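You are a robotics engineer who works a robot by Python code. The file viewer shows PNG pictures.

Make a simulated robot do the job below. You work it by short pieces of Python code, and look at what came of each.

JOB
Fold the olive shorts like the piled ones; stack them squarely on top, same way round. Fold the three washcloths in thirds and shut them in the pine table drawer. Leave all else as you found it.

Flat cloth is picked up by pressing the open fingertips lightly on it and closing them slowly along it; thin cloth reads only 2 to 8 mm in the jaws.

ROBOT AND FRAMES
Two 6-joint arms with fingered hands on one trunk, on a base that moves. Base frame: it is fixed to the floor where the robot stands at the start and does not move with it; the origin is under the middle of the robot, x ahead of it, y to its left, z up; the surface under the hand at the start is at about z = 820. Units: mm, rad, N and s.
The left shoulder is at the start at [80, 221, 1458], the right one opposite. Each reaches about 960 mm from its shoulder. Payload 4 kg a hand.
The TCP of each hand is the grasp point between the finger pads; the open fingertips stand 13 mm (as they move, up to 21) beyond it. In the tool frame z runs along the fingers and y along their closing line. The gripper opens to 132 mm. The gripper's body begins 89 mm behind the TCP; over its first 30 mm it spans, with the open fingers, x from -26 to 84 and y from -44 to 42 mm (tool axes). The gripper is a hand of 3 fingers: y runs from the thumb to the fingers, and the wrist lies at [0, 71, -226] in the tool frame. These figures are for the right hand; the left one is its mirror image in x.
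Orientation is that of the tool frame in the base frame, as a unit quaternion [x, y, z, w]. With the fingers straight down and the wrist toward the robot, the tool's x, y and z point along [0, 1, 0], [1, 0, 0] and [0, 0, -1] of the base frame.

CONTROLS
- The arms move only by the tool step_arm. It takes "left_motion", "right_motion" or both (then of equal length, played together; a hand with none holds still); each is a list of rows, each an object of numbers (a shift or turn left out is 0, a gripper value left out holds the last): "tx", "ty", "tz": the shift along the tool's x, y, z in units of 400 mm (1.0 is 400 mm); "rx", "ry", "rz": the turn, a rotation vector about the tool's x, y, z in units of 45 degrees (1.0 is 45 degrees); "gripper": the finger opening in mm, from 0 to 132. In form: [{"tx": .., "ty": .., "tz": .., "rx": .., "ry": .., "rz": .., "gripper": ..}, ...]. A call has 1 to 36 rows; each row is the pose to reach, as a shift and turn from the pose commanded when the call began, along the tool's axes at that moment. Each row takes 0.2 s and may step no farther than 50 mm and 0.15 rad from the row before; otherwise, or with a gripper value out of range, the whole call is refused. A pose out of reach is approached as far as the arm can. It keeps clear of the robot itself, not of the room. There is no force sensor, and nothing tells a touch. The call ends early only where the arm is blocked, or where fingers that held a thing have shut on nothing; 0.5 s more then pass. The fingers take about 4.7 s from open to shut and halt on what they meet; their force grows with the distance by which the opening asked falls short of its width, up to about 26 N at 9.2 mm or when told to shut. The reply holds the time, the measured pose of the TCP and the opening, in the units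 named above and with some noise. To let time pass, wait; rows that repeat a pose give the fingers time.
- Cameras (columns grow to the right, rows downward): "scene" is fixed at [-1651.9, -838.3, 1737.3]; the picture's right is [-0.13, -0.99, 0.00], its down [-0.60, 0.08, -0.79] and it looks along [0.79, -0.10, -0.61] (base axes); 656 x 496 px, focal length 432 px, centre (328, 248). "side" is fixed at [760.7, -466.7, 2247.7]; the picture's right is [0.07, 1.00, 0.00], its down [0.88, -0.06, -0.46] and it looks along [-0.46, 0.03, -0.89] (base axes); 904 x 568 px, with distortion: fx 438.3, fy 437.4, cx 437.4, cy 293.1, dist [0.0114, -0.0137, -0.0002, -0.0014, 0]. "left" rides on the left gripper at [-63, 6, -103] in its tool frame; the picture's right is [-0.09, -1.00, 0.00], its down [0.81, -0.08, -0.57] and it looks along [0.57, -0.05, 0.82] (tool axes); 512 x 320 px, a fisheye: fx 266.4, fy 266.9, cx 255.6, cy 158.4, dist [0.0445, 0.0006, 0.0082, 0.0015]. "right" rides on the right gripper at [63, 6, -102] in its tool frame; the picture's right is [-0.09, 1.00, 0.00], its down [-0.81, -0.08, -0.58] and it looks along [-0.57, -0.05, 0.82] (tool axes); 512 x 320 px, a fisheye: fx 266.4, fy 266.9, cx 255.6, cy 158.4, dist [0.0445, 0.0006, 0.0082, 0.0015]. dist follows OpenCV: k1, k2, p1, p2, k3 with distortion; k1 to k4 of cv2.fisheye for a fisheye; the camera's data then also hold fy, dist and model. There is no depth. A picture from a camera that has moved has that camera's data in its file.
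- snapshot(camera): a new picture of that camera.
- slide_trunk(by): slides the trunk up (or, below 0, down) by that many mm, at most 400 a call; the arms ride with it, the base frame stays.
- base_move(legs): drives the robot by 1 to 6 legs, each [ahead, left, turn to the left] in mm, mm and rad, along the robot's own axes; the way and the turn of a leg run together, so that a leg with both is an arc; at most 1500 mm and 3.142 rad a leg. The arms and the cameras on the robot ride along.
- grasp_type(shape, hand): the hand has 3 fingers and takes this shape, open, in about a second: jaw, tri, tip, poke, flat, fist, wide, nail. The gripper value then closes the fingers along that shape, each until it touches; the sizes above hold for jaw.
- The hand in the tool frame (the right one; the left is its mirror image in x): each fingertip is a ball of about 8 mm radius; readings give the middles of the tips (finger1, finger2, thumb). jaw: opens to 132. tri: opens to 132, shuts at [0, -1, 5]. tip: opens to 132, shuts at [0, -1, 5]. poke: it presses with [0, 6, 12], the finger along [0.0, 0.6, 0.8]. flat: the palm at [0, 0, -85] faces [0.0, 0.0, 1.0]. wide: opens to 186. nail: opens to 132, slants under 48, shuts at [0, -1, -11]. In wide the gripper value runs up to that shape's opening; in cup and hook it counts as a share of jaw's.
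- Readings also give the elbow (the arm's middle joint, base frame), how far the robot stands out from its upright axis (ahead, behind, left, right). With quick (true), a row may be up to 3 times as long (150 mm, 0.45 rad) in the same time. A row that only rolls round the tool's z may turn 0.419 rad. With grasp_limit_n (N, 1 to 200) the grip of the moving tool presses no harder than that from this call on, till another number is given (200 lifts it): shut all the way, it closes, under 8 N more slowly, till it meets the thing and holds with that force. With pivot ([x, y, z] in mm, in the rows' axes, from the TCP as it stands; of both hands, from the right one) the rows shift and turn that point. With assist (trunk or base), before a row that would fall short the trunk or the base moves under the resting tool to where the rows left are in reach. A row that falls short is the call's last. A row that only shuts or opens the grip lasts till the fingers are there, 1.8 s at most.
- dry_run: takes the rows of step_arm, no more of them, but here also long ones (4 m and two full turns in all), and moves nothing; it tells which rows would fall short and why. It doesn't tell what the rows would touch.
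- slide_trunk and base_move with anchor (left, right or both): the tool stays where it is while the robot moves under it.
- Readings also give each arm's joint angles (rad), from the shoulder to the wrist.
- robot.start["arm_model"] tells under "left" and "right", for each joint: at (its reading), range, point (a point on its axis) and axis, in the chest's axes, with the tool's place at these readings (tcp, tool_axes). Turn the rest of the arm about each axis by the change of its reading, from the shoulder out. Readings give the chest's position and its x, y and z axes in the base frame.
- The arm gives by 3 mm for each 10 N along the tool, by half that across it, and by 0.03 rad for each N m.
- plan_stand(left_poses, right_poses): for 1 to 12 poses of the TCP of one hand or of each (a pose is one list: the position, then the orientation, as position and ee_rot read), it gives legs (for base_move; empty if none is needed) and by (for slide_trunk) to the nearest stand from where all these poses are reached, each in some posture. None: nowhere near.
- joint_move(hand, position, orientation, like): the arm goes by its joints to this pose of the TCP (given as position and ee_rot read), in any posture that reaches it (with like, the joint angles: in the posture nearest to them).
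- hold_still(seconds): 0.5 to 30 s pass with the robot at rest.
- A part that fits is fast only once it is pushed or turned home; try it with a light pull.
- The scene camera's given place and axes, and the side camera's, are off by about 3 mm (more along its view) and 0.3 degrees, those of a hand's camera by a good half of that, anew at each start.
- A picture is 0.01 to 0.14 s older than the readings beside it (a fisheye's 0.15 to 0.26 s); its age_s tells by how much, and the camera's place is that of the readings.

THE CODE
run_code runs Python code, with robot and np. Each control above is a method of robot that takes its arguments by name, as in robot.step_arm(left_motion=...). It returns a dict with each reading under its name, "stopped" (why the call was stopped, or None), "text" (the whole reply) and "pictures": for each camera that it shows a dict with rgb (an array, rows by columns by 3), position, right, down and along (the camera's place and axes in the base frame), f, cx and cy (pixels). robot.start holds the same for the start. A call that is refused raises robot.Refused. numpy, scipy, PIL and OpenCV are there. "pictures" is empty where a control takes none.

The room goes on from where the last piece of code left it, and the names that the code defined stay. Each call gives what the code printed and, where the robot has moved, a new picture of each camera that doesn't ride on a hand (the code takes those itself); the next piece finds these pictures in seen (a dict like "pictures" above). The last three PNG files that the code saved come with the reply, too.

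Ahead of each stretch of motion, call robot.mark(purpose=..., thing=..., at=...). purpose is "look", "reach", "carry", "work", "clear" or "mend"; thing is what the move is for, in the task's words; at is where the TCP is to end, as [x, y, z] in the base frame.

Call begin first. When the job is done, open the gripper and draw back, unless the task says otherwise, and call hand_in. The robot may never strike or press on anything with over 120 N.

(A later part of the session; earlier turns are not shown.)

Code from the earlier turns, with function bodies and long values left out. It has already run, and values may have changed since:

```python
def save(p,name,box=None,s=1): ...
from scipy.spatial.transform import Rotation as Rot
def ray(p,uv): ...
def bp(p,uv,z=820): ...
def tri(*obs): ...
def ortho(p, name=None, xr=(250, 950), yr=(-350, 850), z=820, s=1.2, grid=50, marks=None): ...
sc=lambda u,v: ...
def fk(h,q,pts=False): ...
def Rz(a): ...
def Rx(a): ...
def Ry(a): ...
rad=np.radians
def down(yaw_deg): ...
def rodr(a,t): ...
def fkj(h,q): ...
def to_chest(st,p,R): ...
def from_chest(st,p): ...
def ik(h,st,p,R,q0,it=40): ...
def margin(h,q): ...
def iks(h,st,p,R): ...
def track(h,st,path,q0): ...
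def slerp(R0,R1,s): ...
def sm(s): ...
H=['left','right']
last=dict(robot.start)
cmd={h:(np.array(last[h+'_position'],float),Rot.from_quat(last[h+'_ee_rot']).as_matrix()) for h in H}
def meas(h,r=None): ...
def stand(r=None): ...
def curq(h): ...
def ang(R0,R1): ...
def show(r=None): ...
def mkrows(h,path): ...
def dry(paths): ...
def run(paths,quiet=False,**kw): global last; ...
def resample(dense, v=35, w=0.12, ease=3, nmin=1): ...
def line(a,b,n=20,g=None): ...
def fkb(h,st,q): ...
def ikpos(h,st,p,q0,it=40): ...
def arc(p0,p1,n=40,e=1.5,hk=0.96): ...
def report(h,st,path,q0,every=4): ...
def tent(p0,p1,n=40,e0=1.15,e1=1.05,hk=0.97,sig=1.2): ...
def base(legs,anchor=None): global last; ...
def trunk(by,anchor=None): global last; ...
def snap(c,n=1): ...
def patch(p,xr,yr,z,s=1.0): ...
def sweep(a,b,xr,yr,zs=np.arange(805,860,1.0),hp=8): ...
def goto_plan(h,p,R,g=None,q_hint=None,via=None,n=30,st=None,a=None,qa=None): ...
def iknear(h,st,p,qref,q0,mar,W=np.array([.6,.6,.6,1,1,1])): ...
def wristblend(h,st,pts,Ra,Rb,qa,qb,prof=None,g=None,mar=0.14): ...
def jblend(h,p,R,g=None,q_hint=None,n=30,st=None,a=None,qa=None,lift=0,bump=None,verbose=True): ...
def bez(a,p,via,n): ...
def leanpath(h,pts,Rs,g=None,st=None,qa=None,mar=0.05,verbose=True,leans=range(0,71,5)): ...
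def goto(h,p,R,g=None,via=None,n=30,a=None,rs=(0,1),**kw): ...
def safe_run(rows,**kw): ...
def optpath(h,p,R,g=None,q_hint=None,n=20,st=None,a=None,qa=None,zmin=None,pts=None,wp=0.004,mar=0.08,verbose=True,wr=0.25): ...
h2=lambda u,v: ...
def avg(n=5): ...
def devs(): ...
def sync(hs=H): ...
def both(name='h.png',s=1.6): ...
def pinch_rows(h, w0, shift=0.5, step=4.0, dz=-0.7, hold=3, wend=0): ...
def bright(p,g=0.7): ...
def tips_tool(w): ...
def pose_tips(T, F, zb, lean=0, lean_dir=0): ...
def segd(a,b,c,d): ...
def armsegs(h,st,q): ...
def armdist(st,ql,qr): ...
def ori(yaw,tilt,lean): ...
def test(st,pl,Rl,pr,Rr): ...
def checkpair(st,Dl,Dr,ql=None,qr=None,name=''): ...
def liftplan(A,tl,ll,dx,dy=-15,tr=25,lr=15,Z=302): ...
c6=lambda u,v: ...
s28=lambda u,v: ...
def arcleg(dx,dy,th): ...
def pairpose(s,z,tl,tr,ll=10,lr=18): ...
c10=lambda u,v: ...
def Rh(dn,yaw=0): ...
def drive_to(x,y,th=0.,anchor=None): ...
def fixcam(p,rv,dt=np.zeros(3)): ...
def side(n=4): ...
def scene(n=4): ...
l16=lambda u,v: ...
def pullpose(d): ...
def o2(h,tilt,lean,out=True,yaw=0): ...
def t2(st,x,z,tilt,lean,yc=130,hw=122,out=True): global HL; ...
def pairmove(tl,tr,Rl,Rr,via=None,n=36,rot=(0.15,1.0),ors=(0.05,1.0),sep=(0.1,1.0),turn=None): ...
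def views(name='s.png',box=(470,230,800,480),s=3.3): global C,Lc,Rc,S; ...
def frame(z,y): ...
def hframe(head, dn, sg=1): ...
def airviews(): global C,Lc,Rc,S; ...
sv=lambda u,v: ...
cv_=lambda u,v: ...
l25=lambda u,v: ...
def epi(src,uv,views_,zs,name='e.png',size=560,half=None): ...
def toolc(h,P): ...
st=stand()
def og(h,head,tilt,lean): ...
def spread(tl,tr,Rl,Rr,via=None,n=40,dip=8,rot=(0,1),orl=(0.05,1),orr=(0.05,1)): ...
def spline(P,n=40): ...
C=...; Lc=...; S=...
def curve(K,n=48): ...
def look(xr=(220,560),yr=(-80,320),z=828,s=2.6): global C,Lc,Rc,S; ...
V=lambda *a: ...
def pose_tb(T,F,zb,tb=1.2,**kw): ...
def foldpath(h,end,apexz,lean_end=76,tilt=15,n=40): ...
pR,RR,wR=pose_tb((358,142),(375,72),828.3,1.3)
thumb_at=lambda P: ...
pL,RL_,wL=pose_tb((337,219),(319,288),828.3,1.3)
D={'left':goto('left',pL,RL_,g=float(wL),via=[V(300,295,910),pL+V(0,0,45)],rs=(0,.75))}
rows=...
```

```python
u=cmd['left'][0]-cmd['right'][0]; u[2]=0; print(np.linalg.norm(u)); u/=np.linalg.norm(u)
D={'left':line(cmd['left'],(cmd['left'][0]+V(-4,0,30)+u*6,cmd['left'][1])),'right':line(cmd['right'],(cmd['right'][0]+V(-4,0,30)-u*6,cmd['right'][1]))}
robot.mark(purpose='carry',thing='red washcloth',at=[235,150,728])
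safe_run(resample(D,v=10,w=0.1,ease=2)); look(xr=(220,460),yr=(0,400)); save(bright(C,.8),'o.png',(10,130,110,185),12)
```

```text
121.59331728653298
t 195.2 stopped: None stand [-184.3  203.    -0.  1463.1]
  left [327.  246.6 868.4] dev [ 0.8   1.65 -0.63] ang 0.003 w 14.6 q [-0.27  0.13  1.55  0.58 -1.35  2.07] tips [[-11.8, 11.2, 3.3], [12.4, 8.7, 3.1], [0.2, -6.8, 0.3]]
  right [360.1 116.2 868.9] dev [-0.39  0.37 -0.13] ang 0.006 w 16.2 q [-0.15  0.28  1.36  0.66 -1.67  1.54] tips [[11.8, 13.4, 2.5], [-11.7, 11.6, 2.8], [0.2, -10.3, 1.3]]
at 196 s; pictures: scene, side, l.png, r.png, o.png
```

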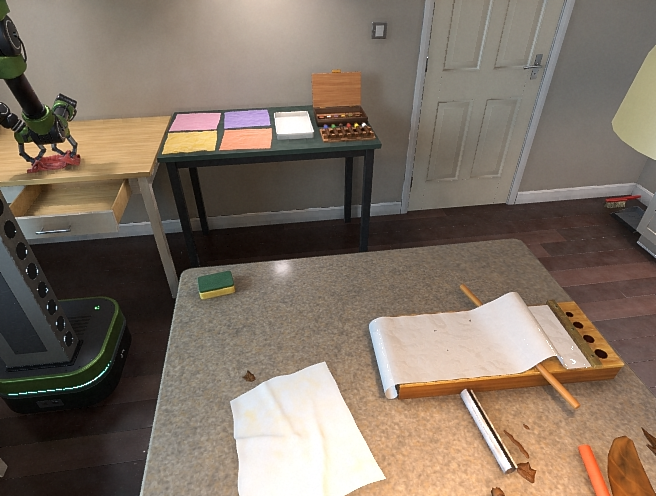

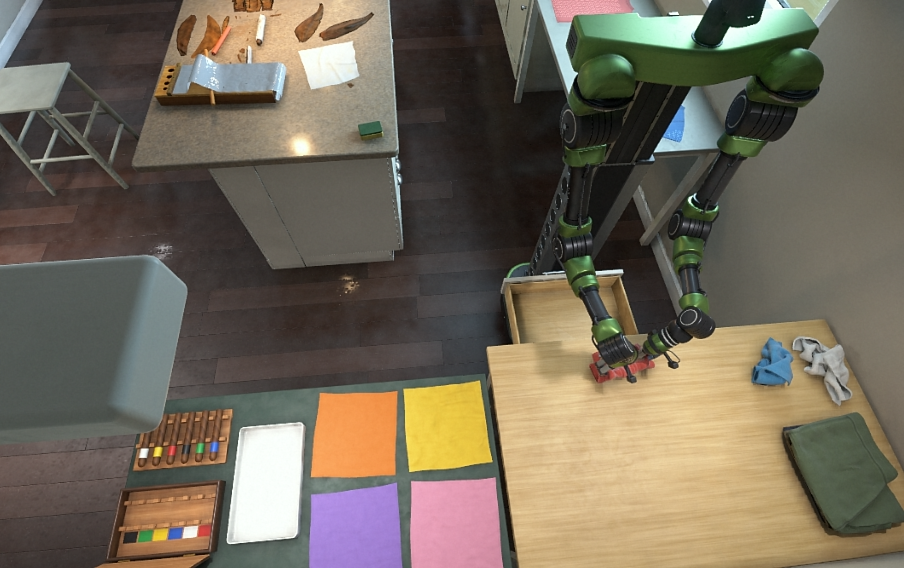

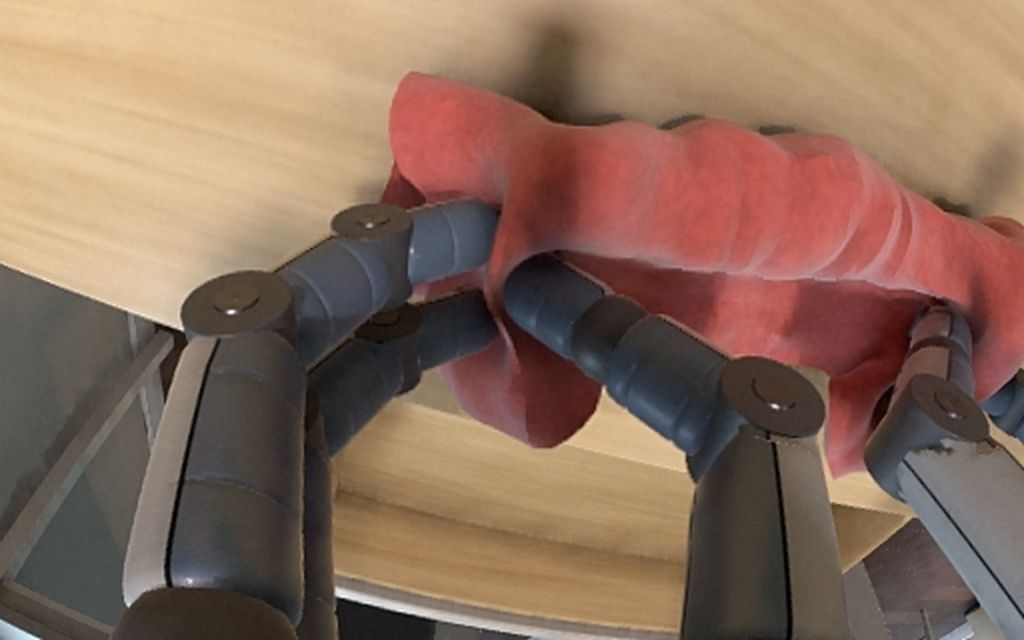

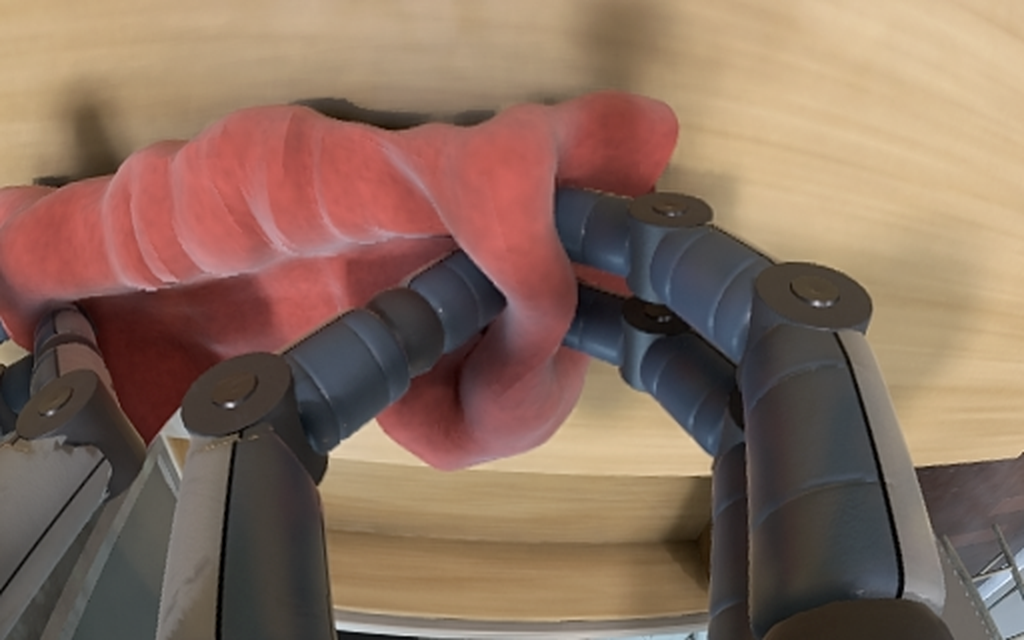

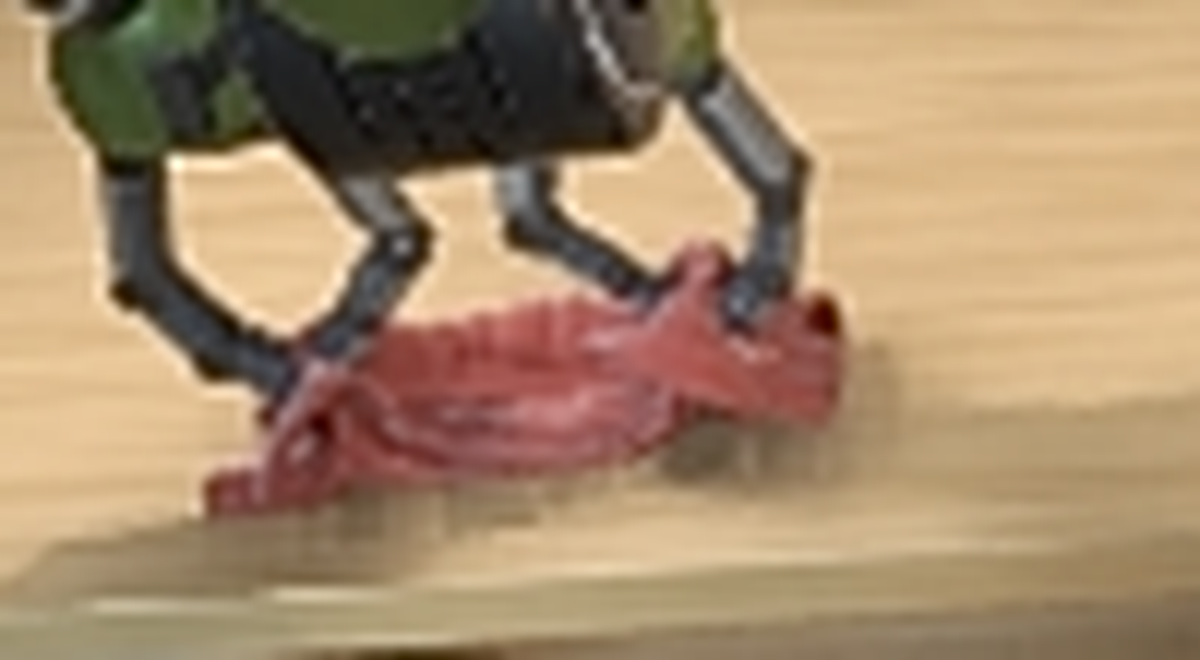

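```python
def tipsw(w):
    zf=np.interp(w,[6,16,38,58],[3.0,3.4,5.0,5.3]); zt=np.interp(w,[6,16,38,58],[0.5,1.2,3.5,4.0])
    return V(0,w/2+8,zf),V(0,-w/2-8.5,zt)
def pose_w(c,hd,w,zf,zt):
    # c: xy of the middle between the tips; zf, zt: undersides of fingers and thumb
    F,T=tipsw(w); d=F-T; L=np.hypot(d[1],d[2]); a=np.arcsin(np.clip((zf-zt)/L,-1,1))+np.arctan2(d[2],d[1])
    R0=down(hd); ax=np.cross(R0[:,1],[0,0,1.]); R=Rot.from_rotvec(ax*a).as_matrix()@R0
    return V(c[0],c[1],(zf+zt)/2+8)-R@((F+T)/2),R
def pinch2(T,F,zb,shift=-0.3,tb=1.0,step=4.2,hold=1,dz=-0.8,wmin=14,zf=None):
    T=V(*T); F=V(*F); d=F-T; w0=np.linalg.norm(d)-16.5; u=d/np.linalg.norm(d); hd=np.degrees(np.arctan2(u[1],u[0]))
    zf=zb if zf is None else zf
    first=pose_w((T+F)/2,hd,w0,zf,zb-tb); rows=[]
    for i,w in enumerate(list(np.arange(w0-step,8,-step))+[4,0]):
        we=max(w+step*0.7,wmin); s=min(1,(i+1)/3)
        p,R=pose_w((T+F)/2+u*shift*(w0-max(w,wmin)),hd,we,zf+dz*s,zb-tb+dz*s); rows.append((p,R,float(w)))
    return (first[0],first[1],float(w0)),rows+[rows[-1]]*hold
first,prow=pinch2((338,215),(318.5,289),828.5,shift=-0.3)
for r in [first]+prow[::3]:
    F,T=tipsw(max(r[2],14)); print(r[2],r[0].round(1),(r[0]+r[1]@F).round(1),(r[0]+r[1]@T).round(1))
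pl,Rl=cmd['left']; pr,Rr=cmd['right']
dn={'left':[(pl+V(1,-1,-8),Rl,None),(pl+V(3,-3,-20),Rl,None),(pl+V(4,-4,-27.5),Rl,None)],'right':[(pr+V(1,1,-8),Rr,None),(pr+V(3,3,-20),Rr,None),(pr+V(4,4,-26),Rr,None)]}
op=[]
for w in (24,34,44,53,first[2]):
    f=(w-14)/(first[2]-14); c=V(330.5,241)*(1-f)+V(328.2,252)*f
    p,R=pose_w(c,104.8,w,829.8,832.5-3*f); op.append((p,R,float(w)))
robot.mark(purpose='mend',thing='red washcloth',at=first[0].round().tolist())
safe_run({'left':dn['left']+op+[first],'right':dn['right']}); look(xr=(220,460),yr=(0,400))
```

```text
60.026139325069835 [328.2 252.1 840.7] [318.5 289.  836.5] [338.  215.  835.5]
55.82613932506983 [328.5 250.9 840.4] [319.4 285.8 836.2] [337.8 215.8 835.3]
43.22613932506982 [329.5 247.2 839.6] [321.9 276.  835.7] [337.1 218.2 834.8]
30.626139325069815 [330.5 243.5 839.1] [324.5 266.3 835.8] [336.5 220.7 835.1]
18.026139325069806 [331.5 239.8 838. ] [327.1 256.5 835.8] [335.9 223.1 835.1]
4.0 [331.8 238.7 837.4] [327.9 253.4 835.7] [335.7 223.9 834.7]
t 198.5 stopped: None stand [-184.4  203.    -0.  1463.2]
  left [328.6 253.1 841.3] dev [0.38 0.99 0.64] ang 0.004 w 36.7 q [-0.25  0.13  1.47  0.6  -1.29  2.  ] tips [[-12.6, 20.0, 1.5], [12.2, 20.7, 2.3], [0.8, -15.1, -1.2]]
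  right [364.5 120.7 843.7] dev [0.01 0.87 0.67] ang 0.007 w 16.2 q [-0.16  0.3   1.25  0.66 -1.6   1.5 ] tips [[11.8, 13.4, 2.5], [-11.7, 11.6, 2.8], [0.2, -10.3, 1.3]]
at 199 s; pictures: scene, side, o.png, l.png, r.png
```

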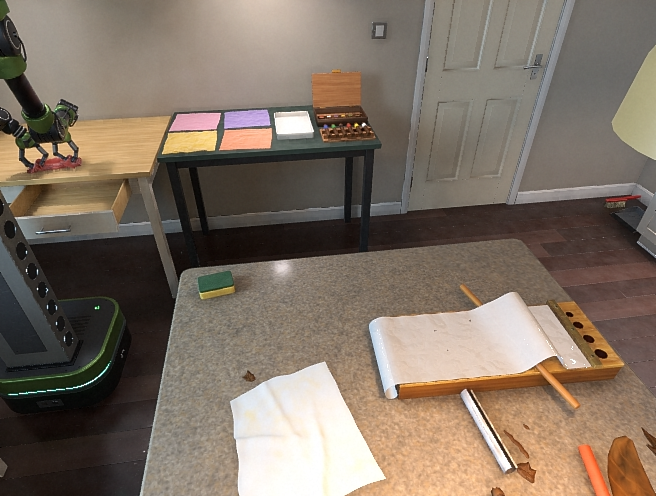

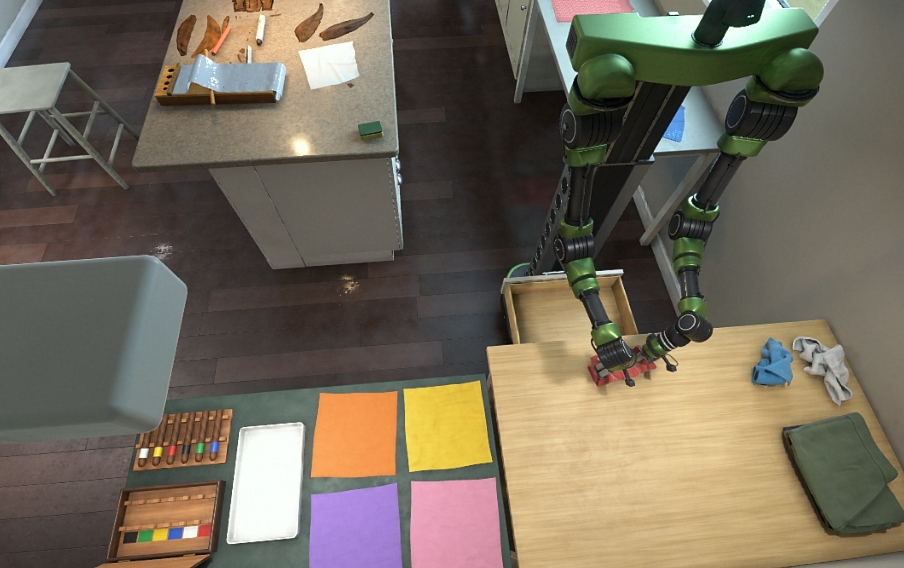

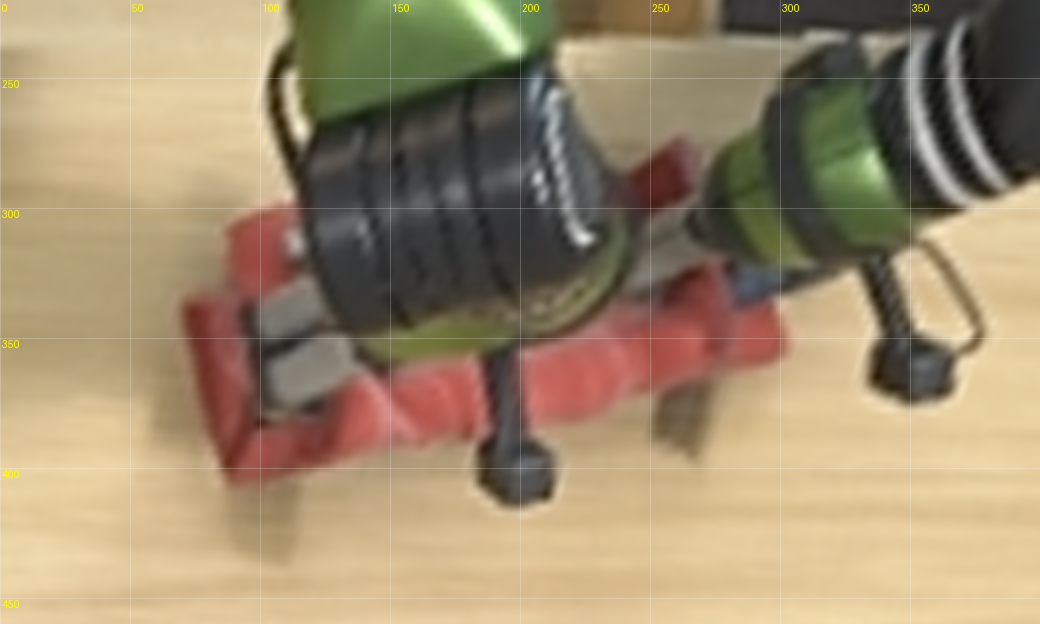

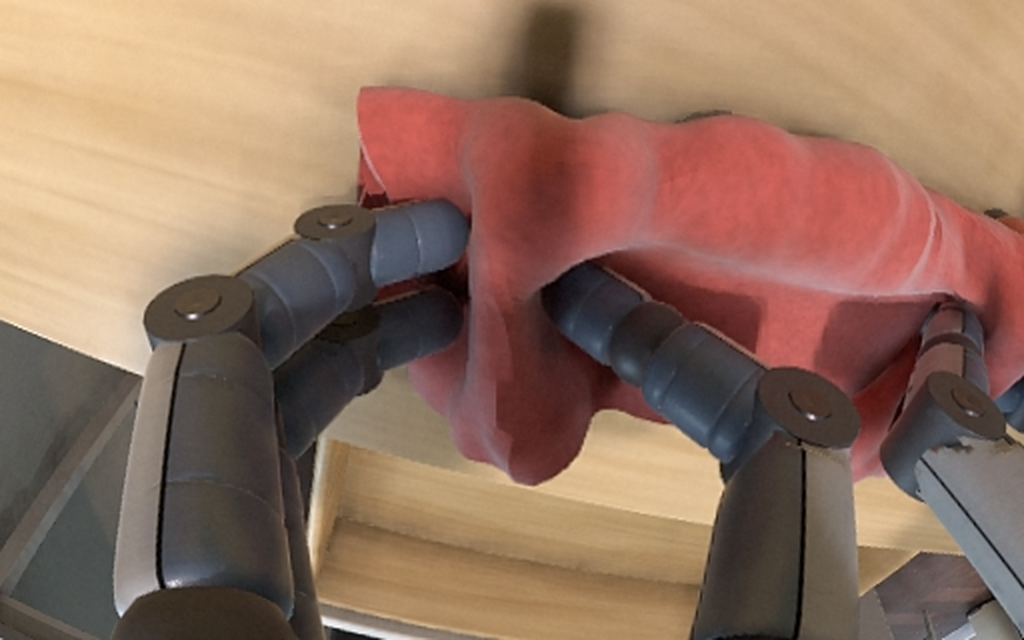

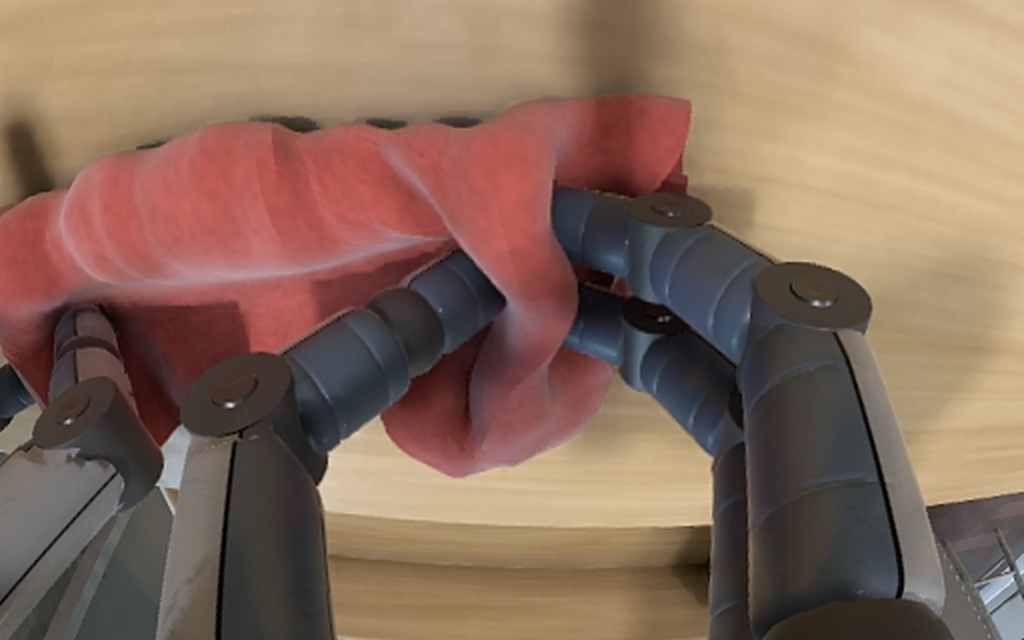

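```python
p,R=cmd['left']
safe_run({'left':[(p+V(0.5,-2,7),R,60.),(p+V(1,-4,14),R,60.),(p+V(1,-4,15),R,60.)]}); look(xr=(220,460),yr=(0,400))
ortho(bright(Lc,.75),'o.png',(250,410),(150,340),z=838,s=5)
```

```text
t 200.1 stopped: None stand [-184.3  203.    -0.  1463.2]
  left [329.7 249.8 854.9] dev [ 0.48  1.69 -0.76] ang 0.004 w 42.6 q [-0.26  0.14  1.51  0.59 -1.32  2.03] tips [[-12.5, 29.5, 6.1], [11.5, 30.1, 5.5], [0.6, -32.1, 4.6]]
  right [364.4 120.6 843.7] dev [-0.09  0.77  0.67] ang 0.007 w 16.2 q [-0.16  0.3   1.25  0.66 -1.6   1.5 ] tips [[11.8, 13.4, 2.5], [-11.7, 11.6, 2.8], [0.2, -10.3, 1.3]]
at 200 s; pictures: scene, side, l.png, r.png, o.png
```

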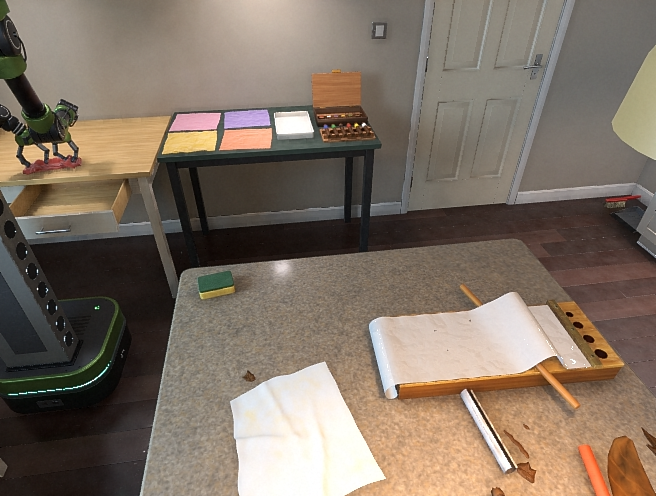

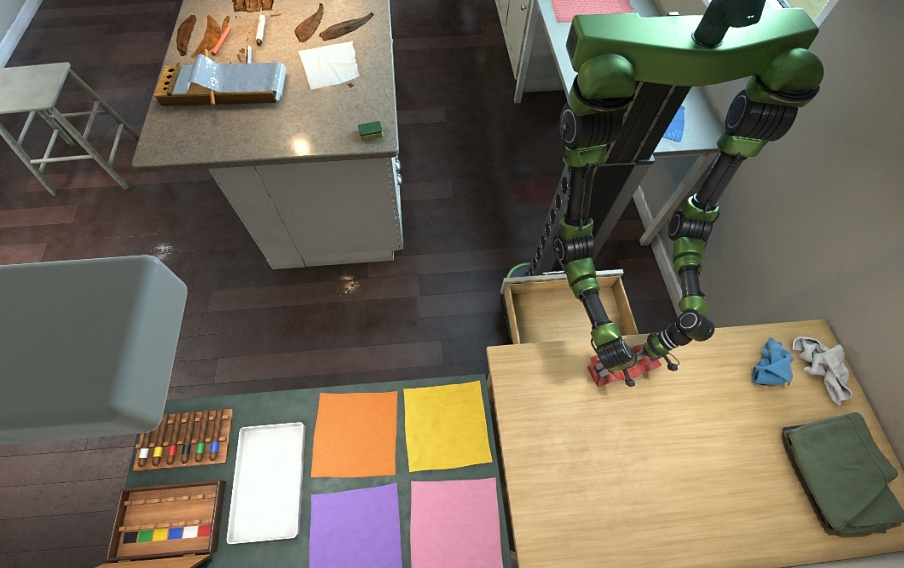

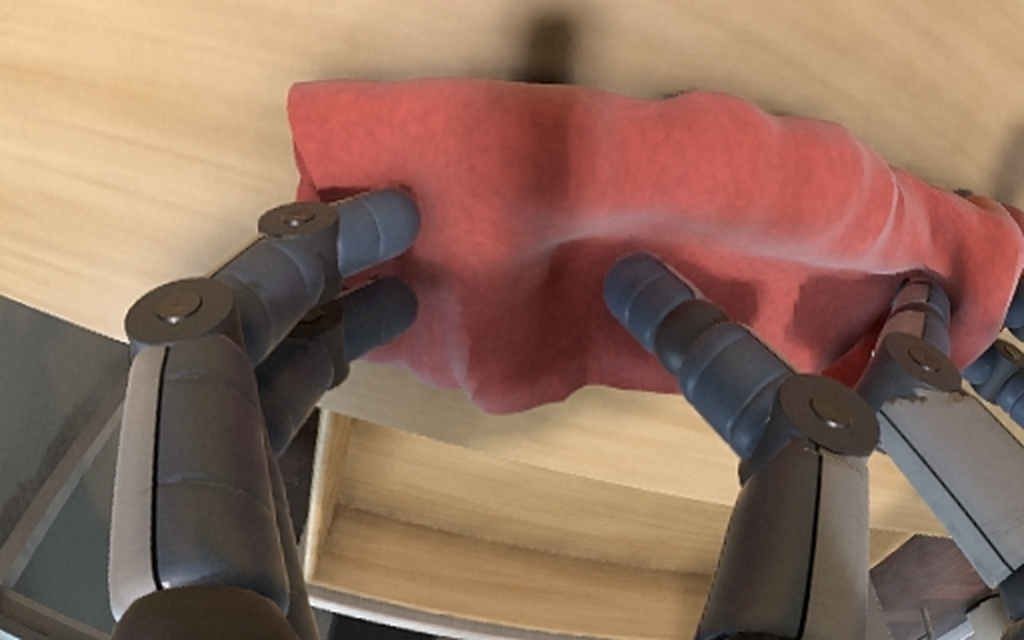

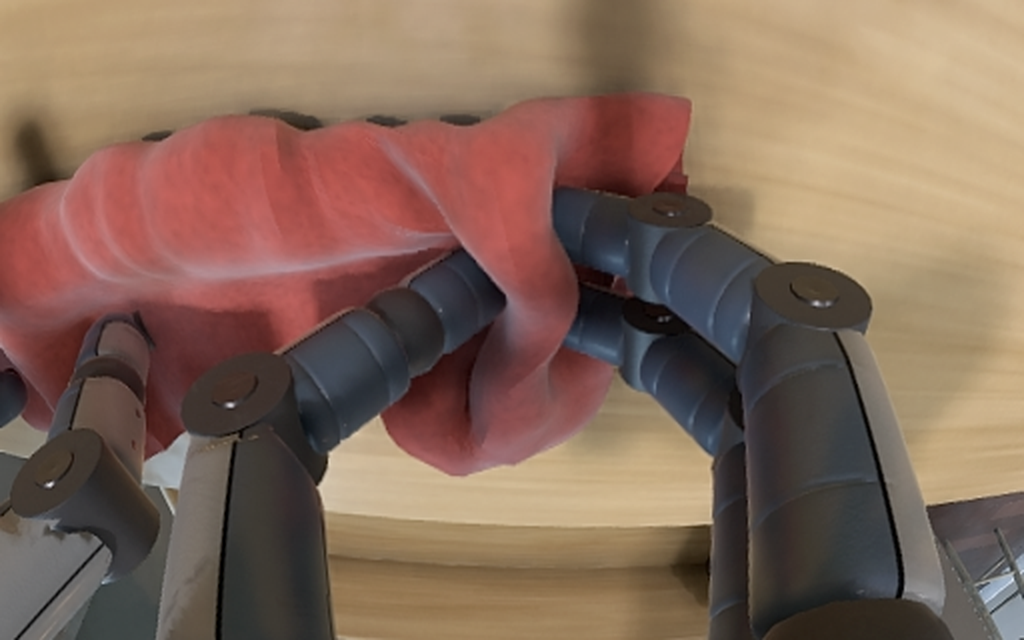

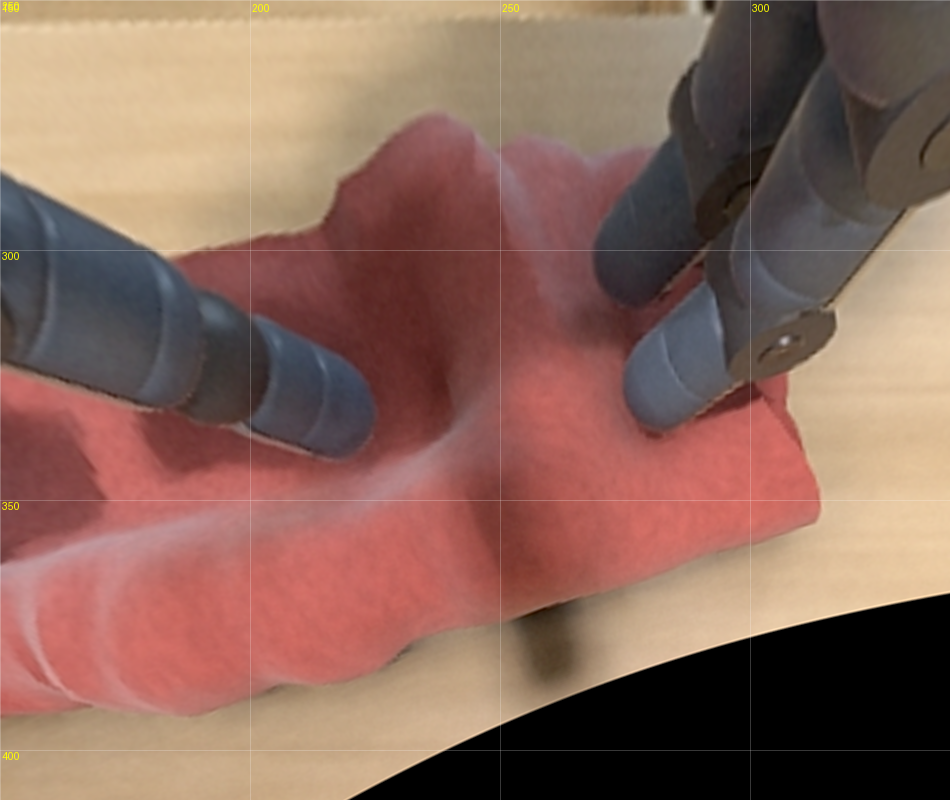

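```python
first,prow=pinch2((340,210),(321,285),828.0,shift=-0.15,tb=1.0); print(first[2])
p,R,w=first
robot.mark(purpose='mend',thing='red washcloth',at=p.round().tolist())
safe_run({'left':[(p+V(0,0,15),R,w+3),(p+V(0,0,14),R,w+3),(p+V(0,0,12),R,w+3),(p+V(0,0,6),R,w+3),(p,R,w+3)]})
if meas('left') is not None:
    print(last['text'][:0])
```

```text
60.8692445355388
t 201.8 stopped: None stand [-184.4  203.    -0.  1463.4]
  left [331.  248.8 842.8] dev [0.53 1.19 2.64] ang 0.002 w 63.8 q [-0.26  0.14  1.46  0.6  -1.29  2.  ] tips [[-12.1, 40.0, 4.9], [11.9, 40.6, 4.6], [0.5, -40.8, 3.7]]
  right [364.  120.6 844. ] dev [-0.49  0.77  0.97] ang 0.008 w 16.2 q [-0.16  0.3   1.25  0.66 -1.6   1.5 ] tips [[11.8, 13.4, 2.5], [-11.7, 11.6, 2.8], [0.2, -10.3, 1.3]]
at 202 s; pictures: scene, side
```

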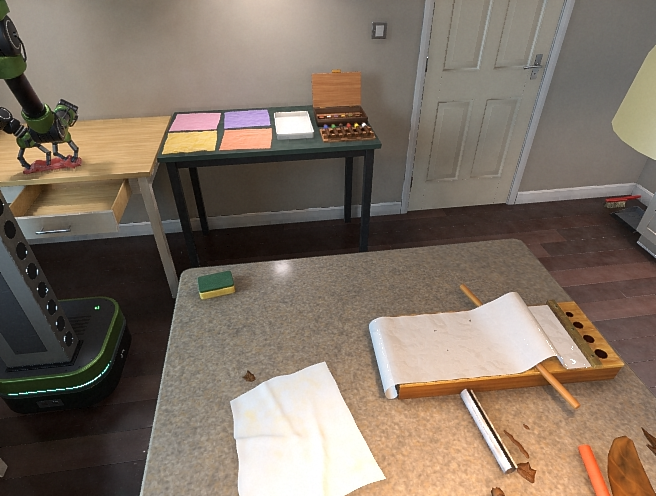

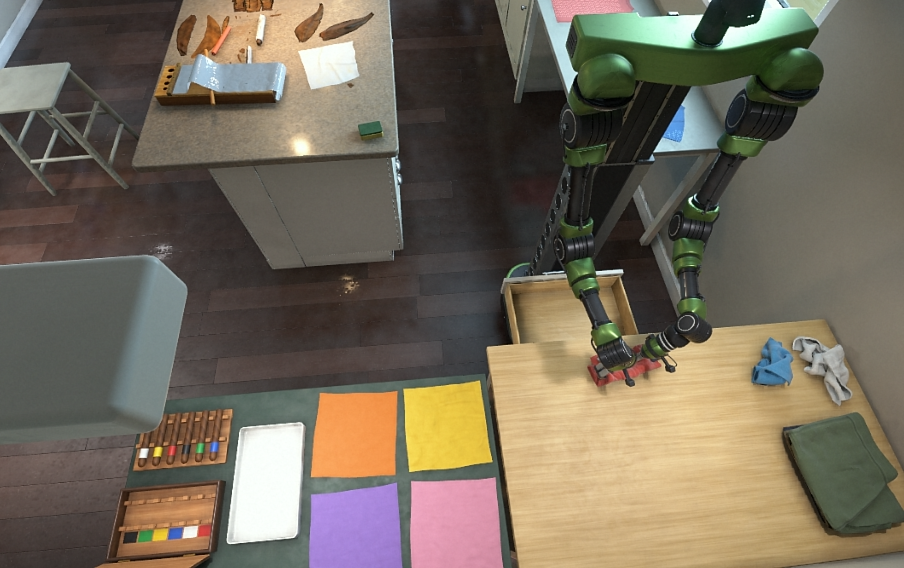

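```python
safe_run({'left':[(p,R,60.)]+prow}); look(xr=(220,460),yr=(0,400)); save(bright(C,.8),'o.png',(10,130,110,185),12)
```

```text
t 205.3 stopped: None stand [-184.4  203.    -0.  1463.3]
  left [333.8 241.6 840.6] dev [1.58 0.9  3.7 ] ang 0.006 w 20.2 q [-0.31  0.18  1.42  0.52 -1.29  2.06] tips [[-12.3, 15.6, 4.3], [12.0, 12.7, 2.9], [-0.7, -12.2, 1.0]]
  right [364.  121.1 843.9] dev [-0.49  1.27  0.87] ang 0.006 w 16.0 q [-0.16  0.3   1.25  0.66 -1.6   1.5 ] tips [[11.6, 11.3, 2.9], [-11.7, 11.6, 2.8], [0.2, -10.3, 1.3]]
at 205 s; pictures: scene, side, l.png, r.png, o.png
```

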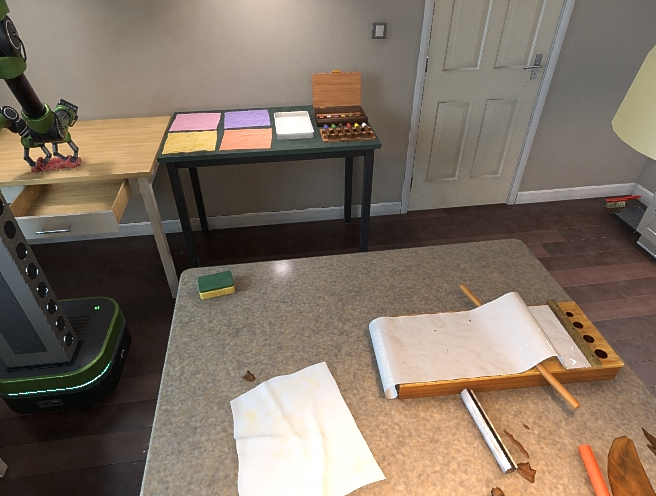

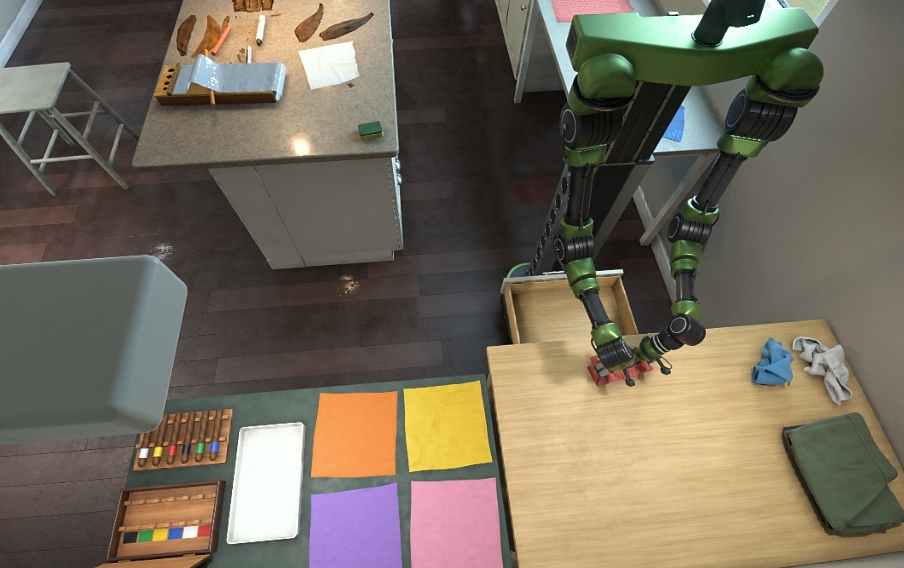

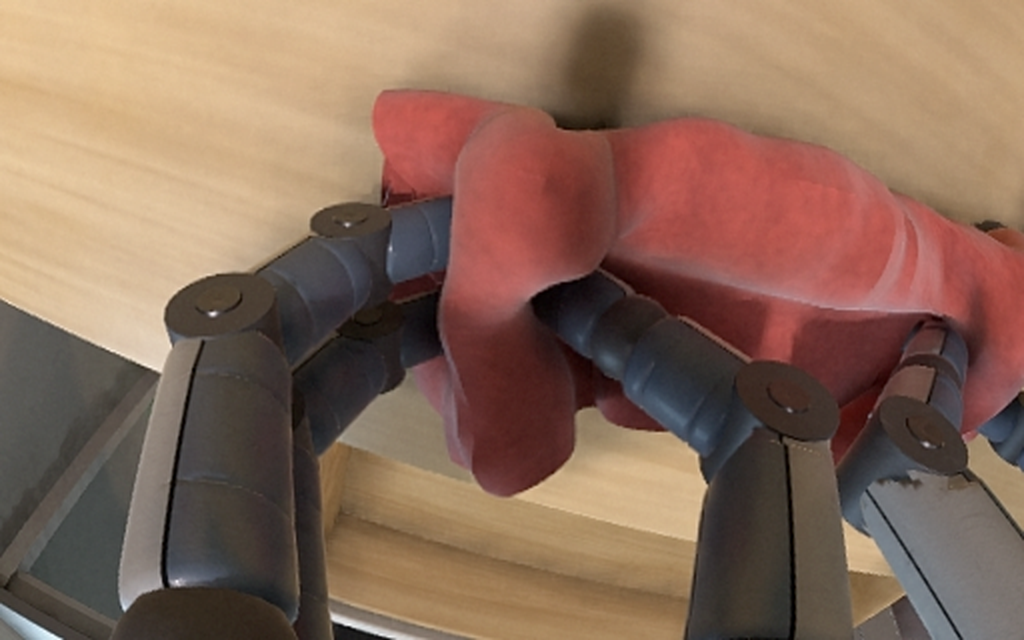

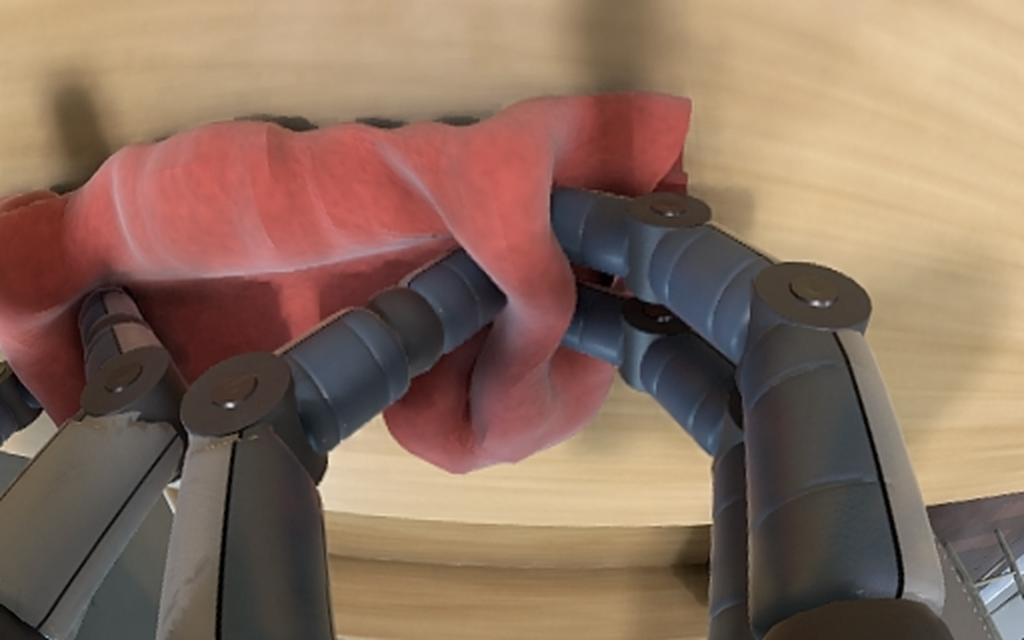

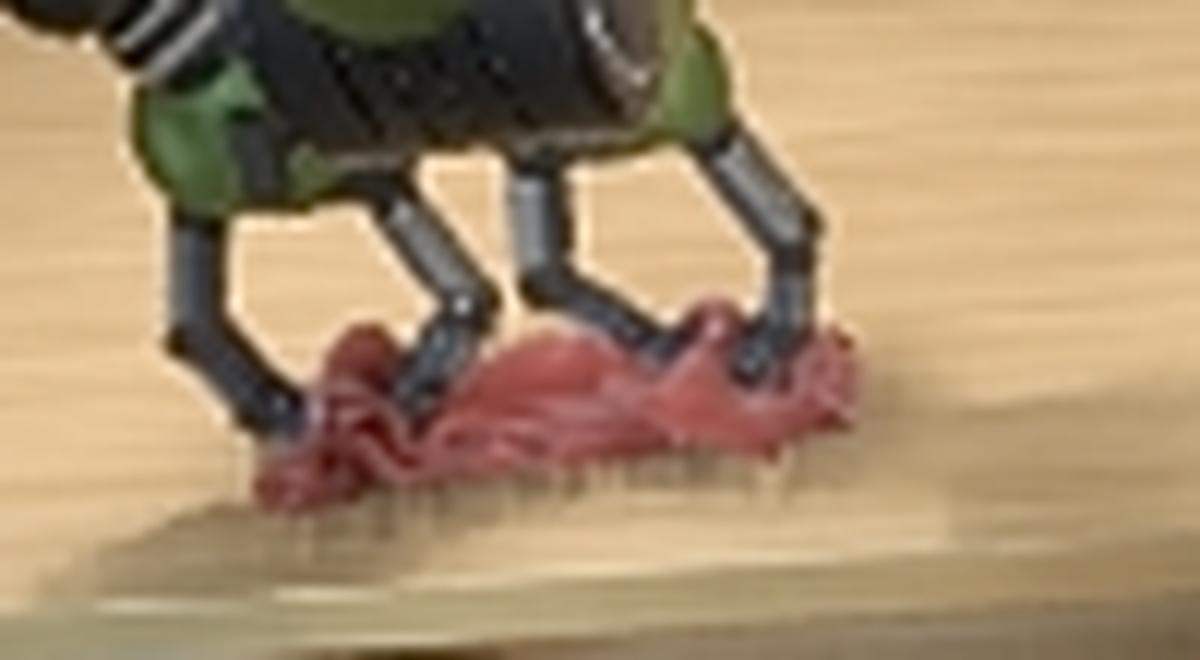

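```python
def carry(K,hs_end,tl=12,tr=6,n=60):
    # K: x,y,z,lean,f (f: share of the turn done); first key is the present state
    a,b=cmd['left'][0],cmd['right'][0]; v0=(a-b)/2; h0=np.arctan2(v0[1],v0[0]); r0=np.hypot(*v0[:2]); D={h:[] for h in H}
    for x,y,z,ln,f in curve([tuple((a+b)/2)+(0,0)]+K,n):
        f=np.clip(f,0,1); an=h0+(rad(90.8)-h0)*f; r=r0+(hs_end-r0)*min(1,f*2); v=V(r*np.cos(an),r*np.sin(an),v0[2]*(1-f))
        for h,sg,t in (('left',1,tl),('right',-1,tr)):
            D[h].append((V(x,y,z)+sg*v,Ry(-rad(ln))@slerp(cmd[h][1],og(h,90,t,0),f),None))
    return D
HP=np.array([(21,5),(28,-45),(28,-89),(56,-89),(84,-89),(84,-119),(45,-226),(-21,5),(-28,-89),(-28,-119),(-50,-226)],float)
def tabclear(D):
    m=1e9; fr=1e9
    for h in H:
        for p,R,_ in D[h]:
            sg=1 if h=='right' else -1
            P=np.array([p+R@V(sg*x,y,z) for x,z in HP for y in (-20,20) ]); P=P[np.abs(P[:,2]-p[2])>25]
            d=np.hypot(np.maximum(231-P[:,0],0),np.maximum(np.maximum(P[:,2]-820,794-P[:,2]),0)); m=min(m,d.min())
            d=np.hypot(np.maximum(np.maximum(P[:,0]+20,-46-P[:,0]),0),np.maximum(P[:,2]-793,0)); fr=min(fr,d.min())
    return round(m,1),round(fr,1)
K=[(338,172,869,2,.15),(280,135,888,6,.55),(203,98,872,13,.9),(166,85,818,23,1),(172,83,772,33,1),(204,83,749,40,1),(232,83,742,42,1)]
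D=carry(K,67); ql,qr,ok=checkpair(st,D['left'],D['right']); print(ql,qr,tabclear(D))
rows=resample(D,v=24,w=0.1); print(len(rows['left']))
if ok and min(tabclear(D))>12:
    robot.mark(purpose='carry',thing='red washcloth',at=D['left'][-1][0].round().tolist())
    safe_run(rows); look(xr=(-60,260),yr=(-150,320),z=715,s=2.3)
```

```text
errL 0.001 errR 0.001 marL [1.09 0.8  0.68 1.38 0.66 0.93] marR [1.51 0.66 0.58 1.7  0.32 1.43] dist 109
[-0.68 -0.2   1.29  1.48 -0.36  0.62] [ 0.3  -0.34  1.43  1.16 -1.12  0.37] (np.float64(6.0), np.float64(98.7))
19
at 205 s; pictures: none, as the robot has not moved
```

```python
K=[(338,172,869,2,.15),(280,135,889,6,.55),(200,98,873,14,.9),(160,85,820,26,1),(165,83,774,38,1),(197,83,750,45,1),(226,83,743,47,1)]
D=carry(K,67,tl=14,tr=6); ql,qr,ok=checkpair(st,D['left'],D['right']); print(ql,qr,tabclear(D))
rows=resample(D,v=24,w=0.1); print(len(rows['left']))
if ok and min(tabclear(D))>12:
    robot.mark(purpose='carry',thing='red washcloth',at=D['left'][-1][0].round().tolist())
    safe_run(rows); look(xr=(-60,260),yr=(-150,320),z=715,s=2.3)
```

```text
errL 0.001 errR 0.001 marL [1.05 0.76 0.67 1.04 0.66 0.93] marR [1.45 0.61 0.57 1.62 0.31 1.43] dist 109
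[-0.7  -0.22  1.26  1.82 -0.36  0.23] [ 0.33 -0.36  1.4   1.24 -1.11  0.21] (np.float64(15.8), np.float64(76.2))
19
NOT RUN: right hand would fall short: row 12, 13, 14, 15, 16, 17, 18, 19 (row 12: the arm would meet the robot's body; short by 4.0 mm and 0.017 rad; another posture of the arm reaches the last pose; with assist the robot looks for a place from which the rows are in reach)
left fingertips at the last pose, as now bent (base frame): [[239.0, 166.0, 746.0], [221.0, 163.0, 730.0], [224.0, 139.0, 744.0]]
right fingertips at the last pose, as now bent (base frame): [[239.0, 5.0, 749.0], [222.0, 5.0, 731.0], [227.0, 27.0, 743.0]]
at 205 s; pictures: scene, side, o.png, l.png, r.png
```

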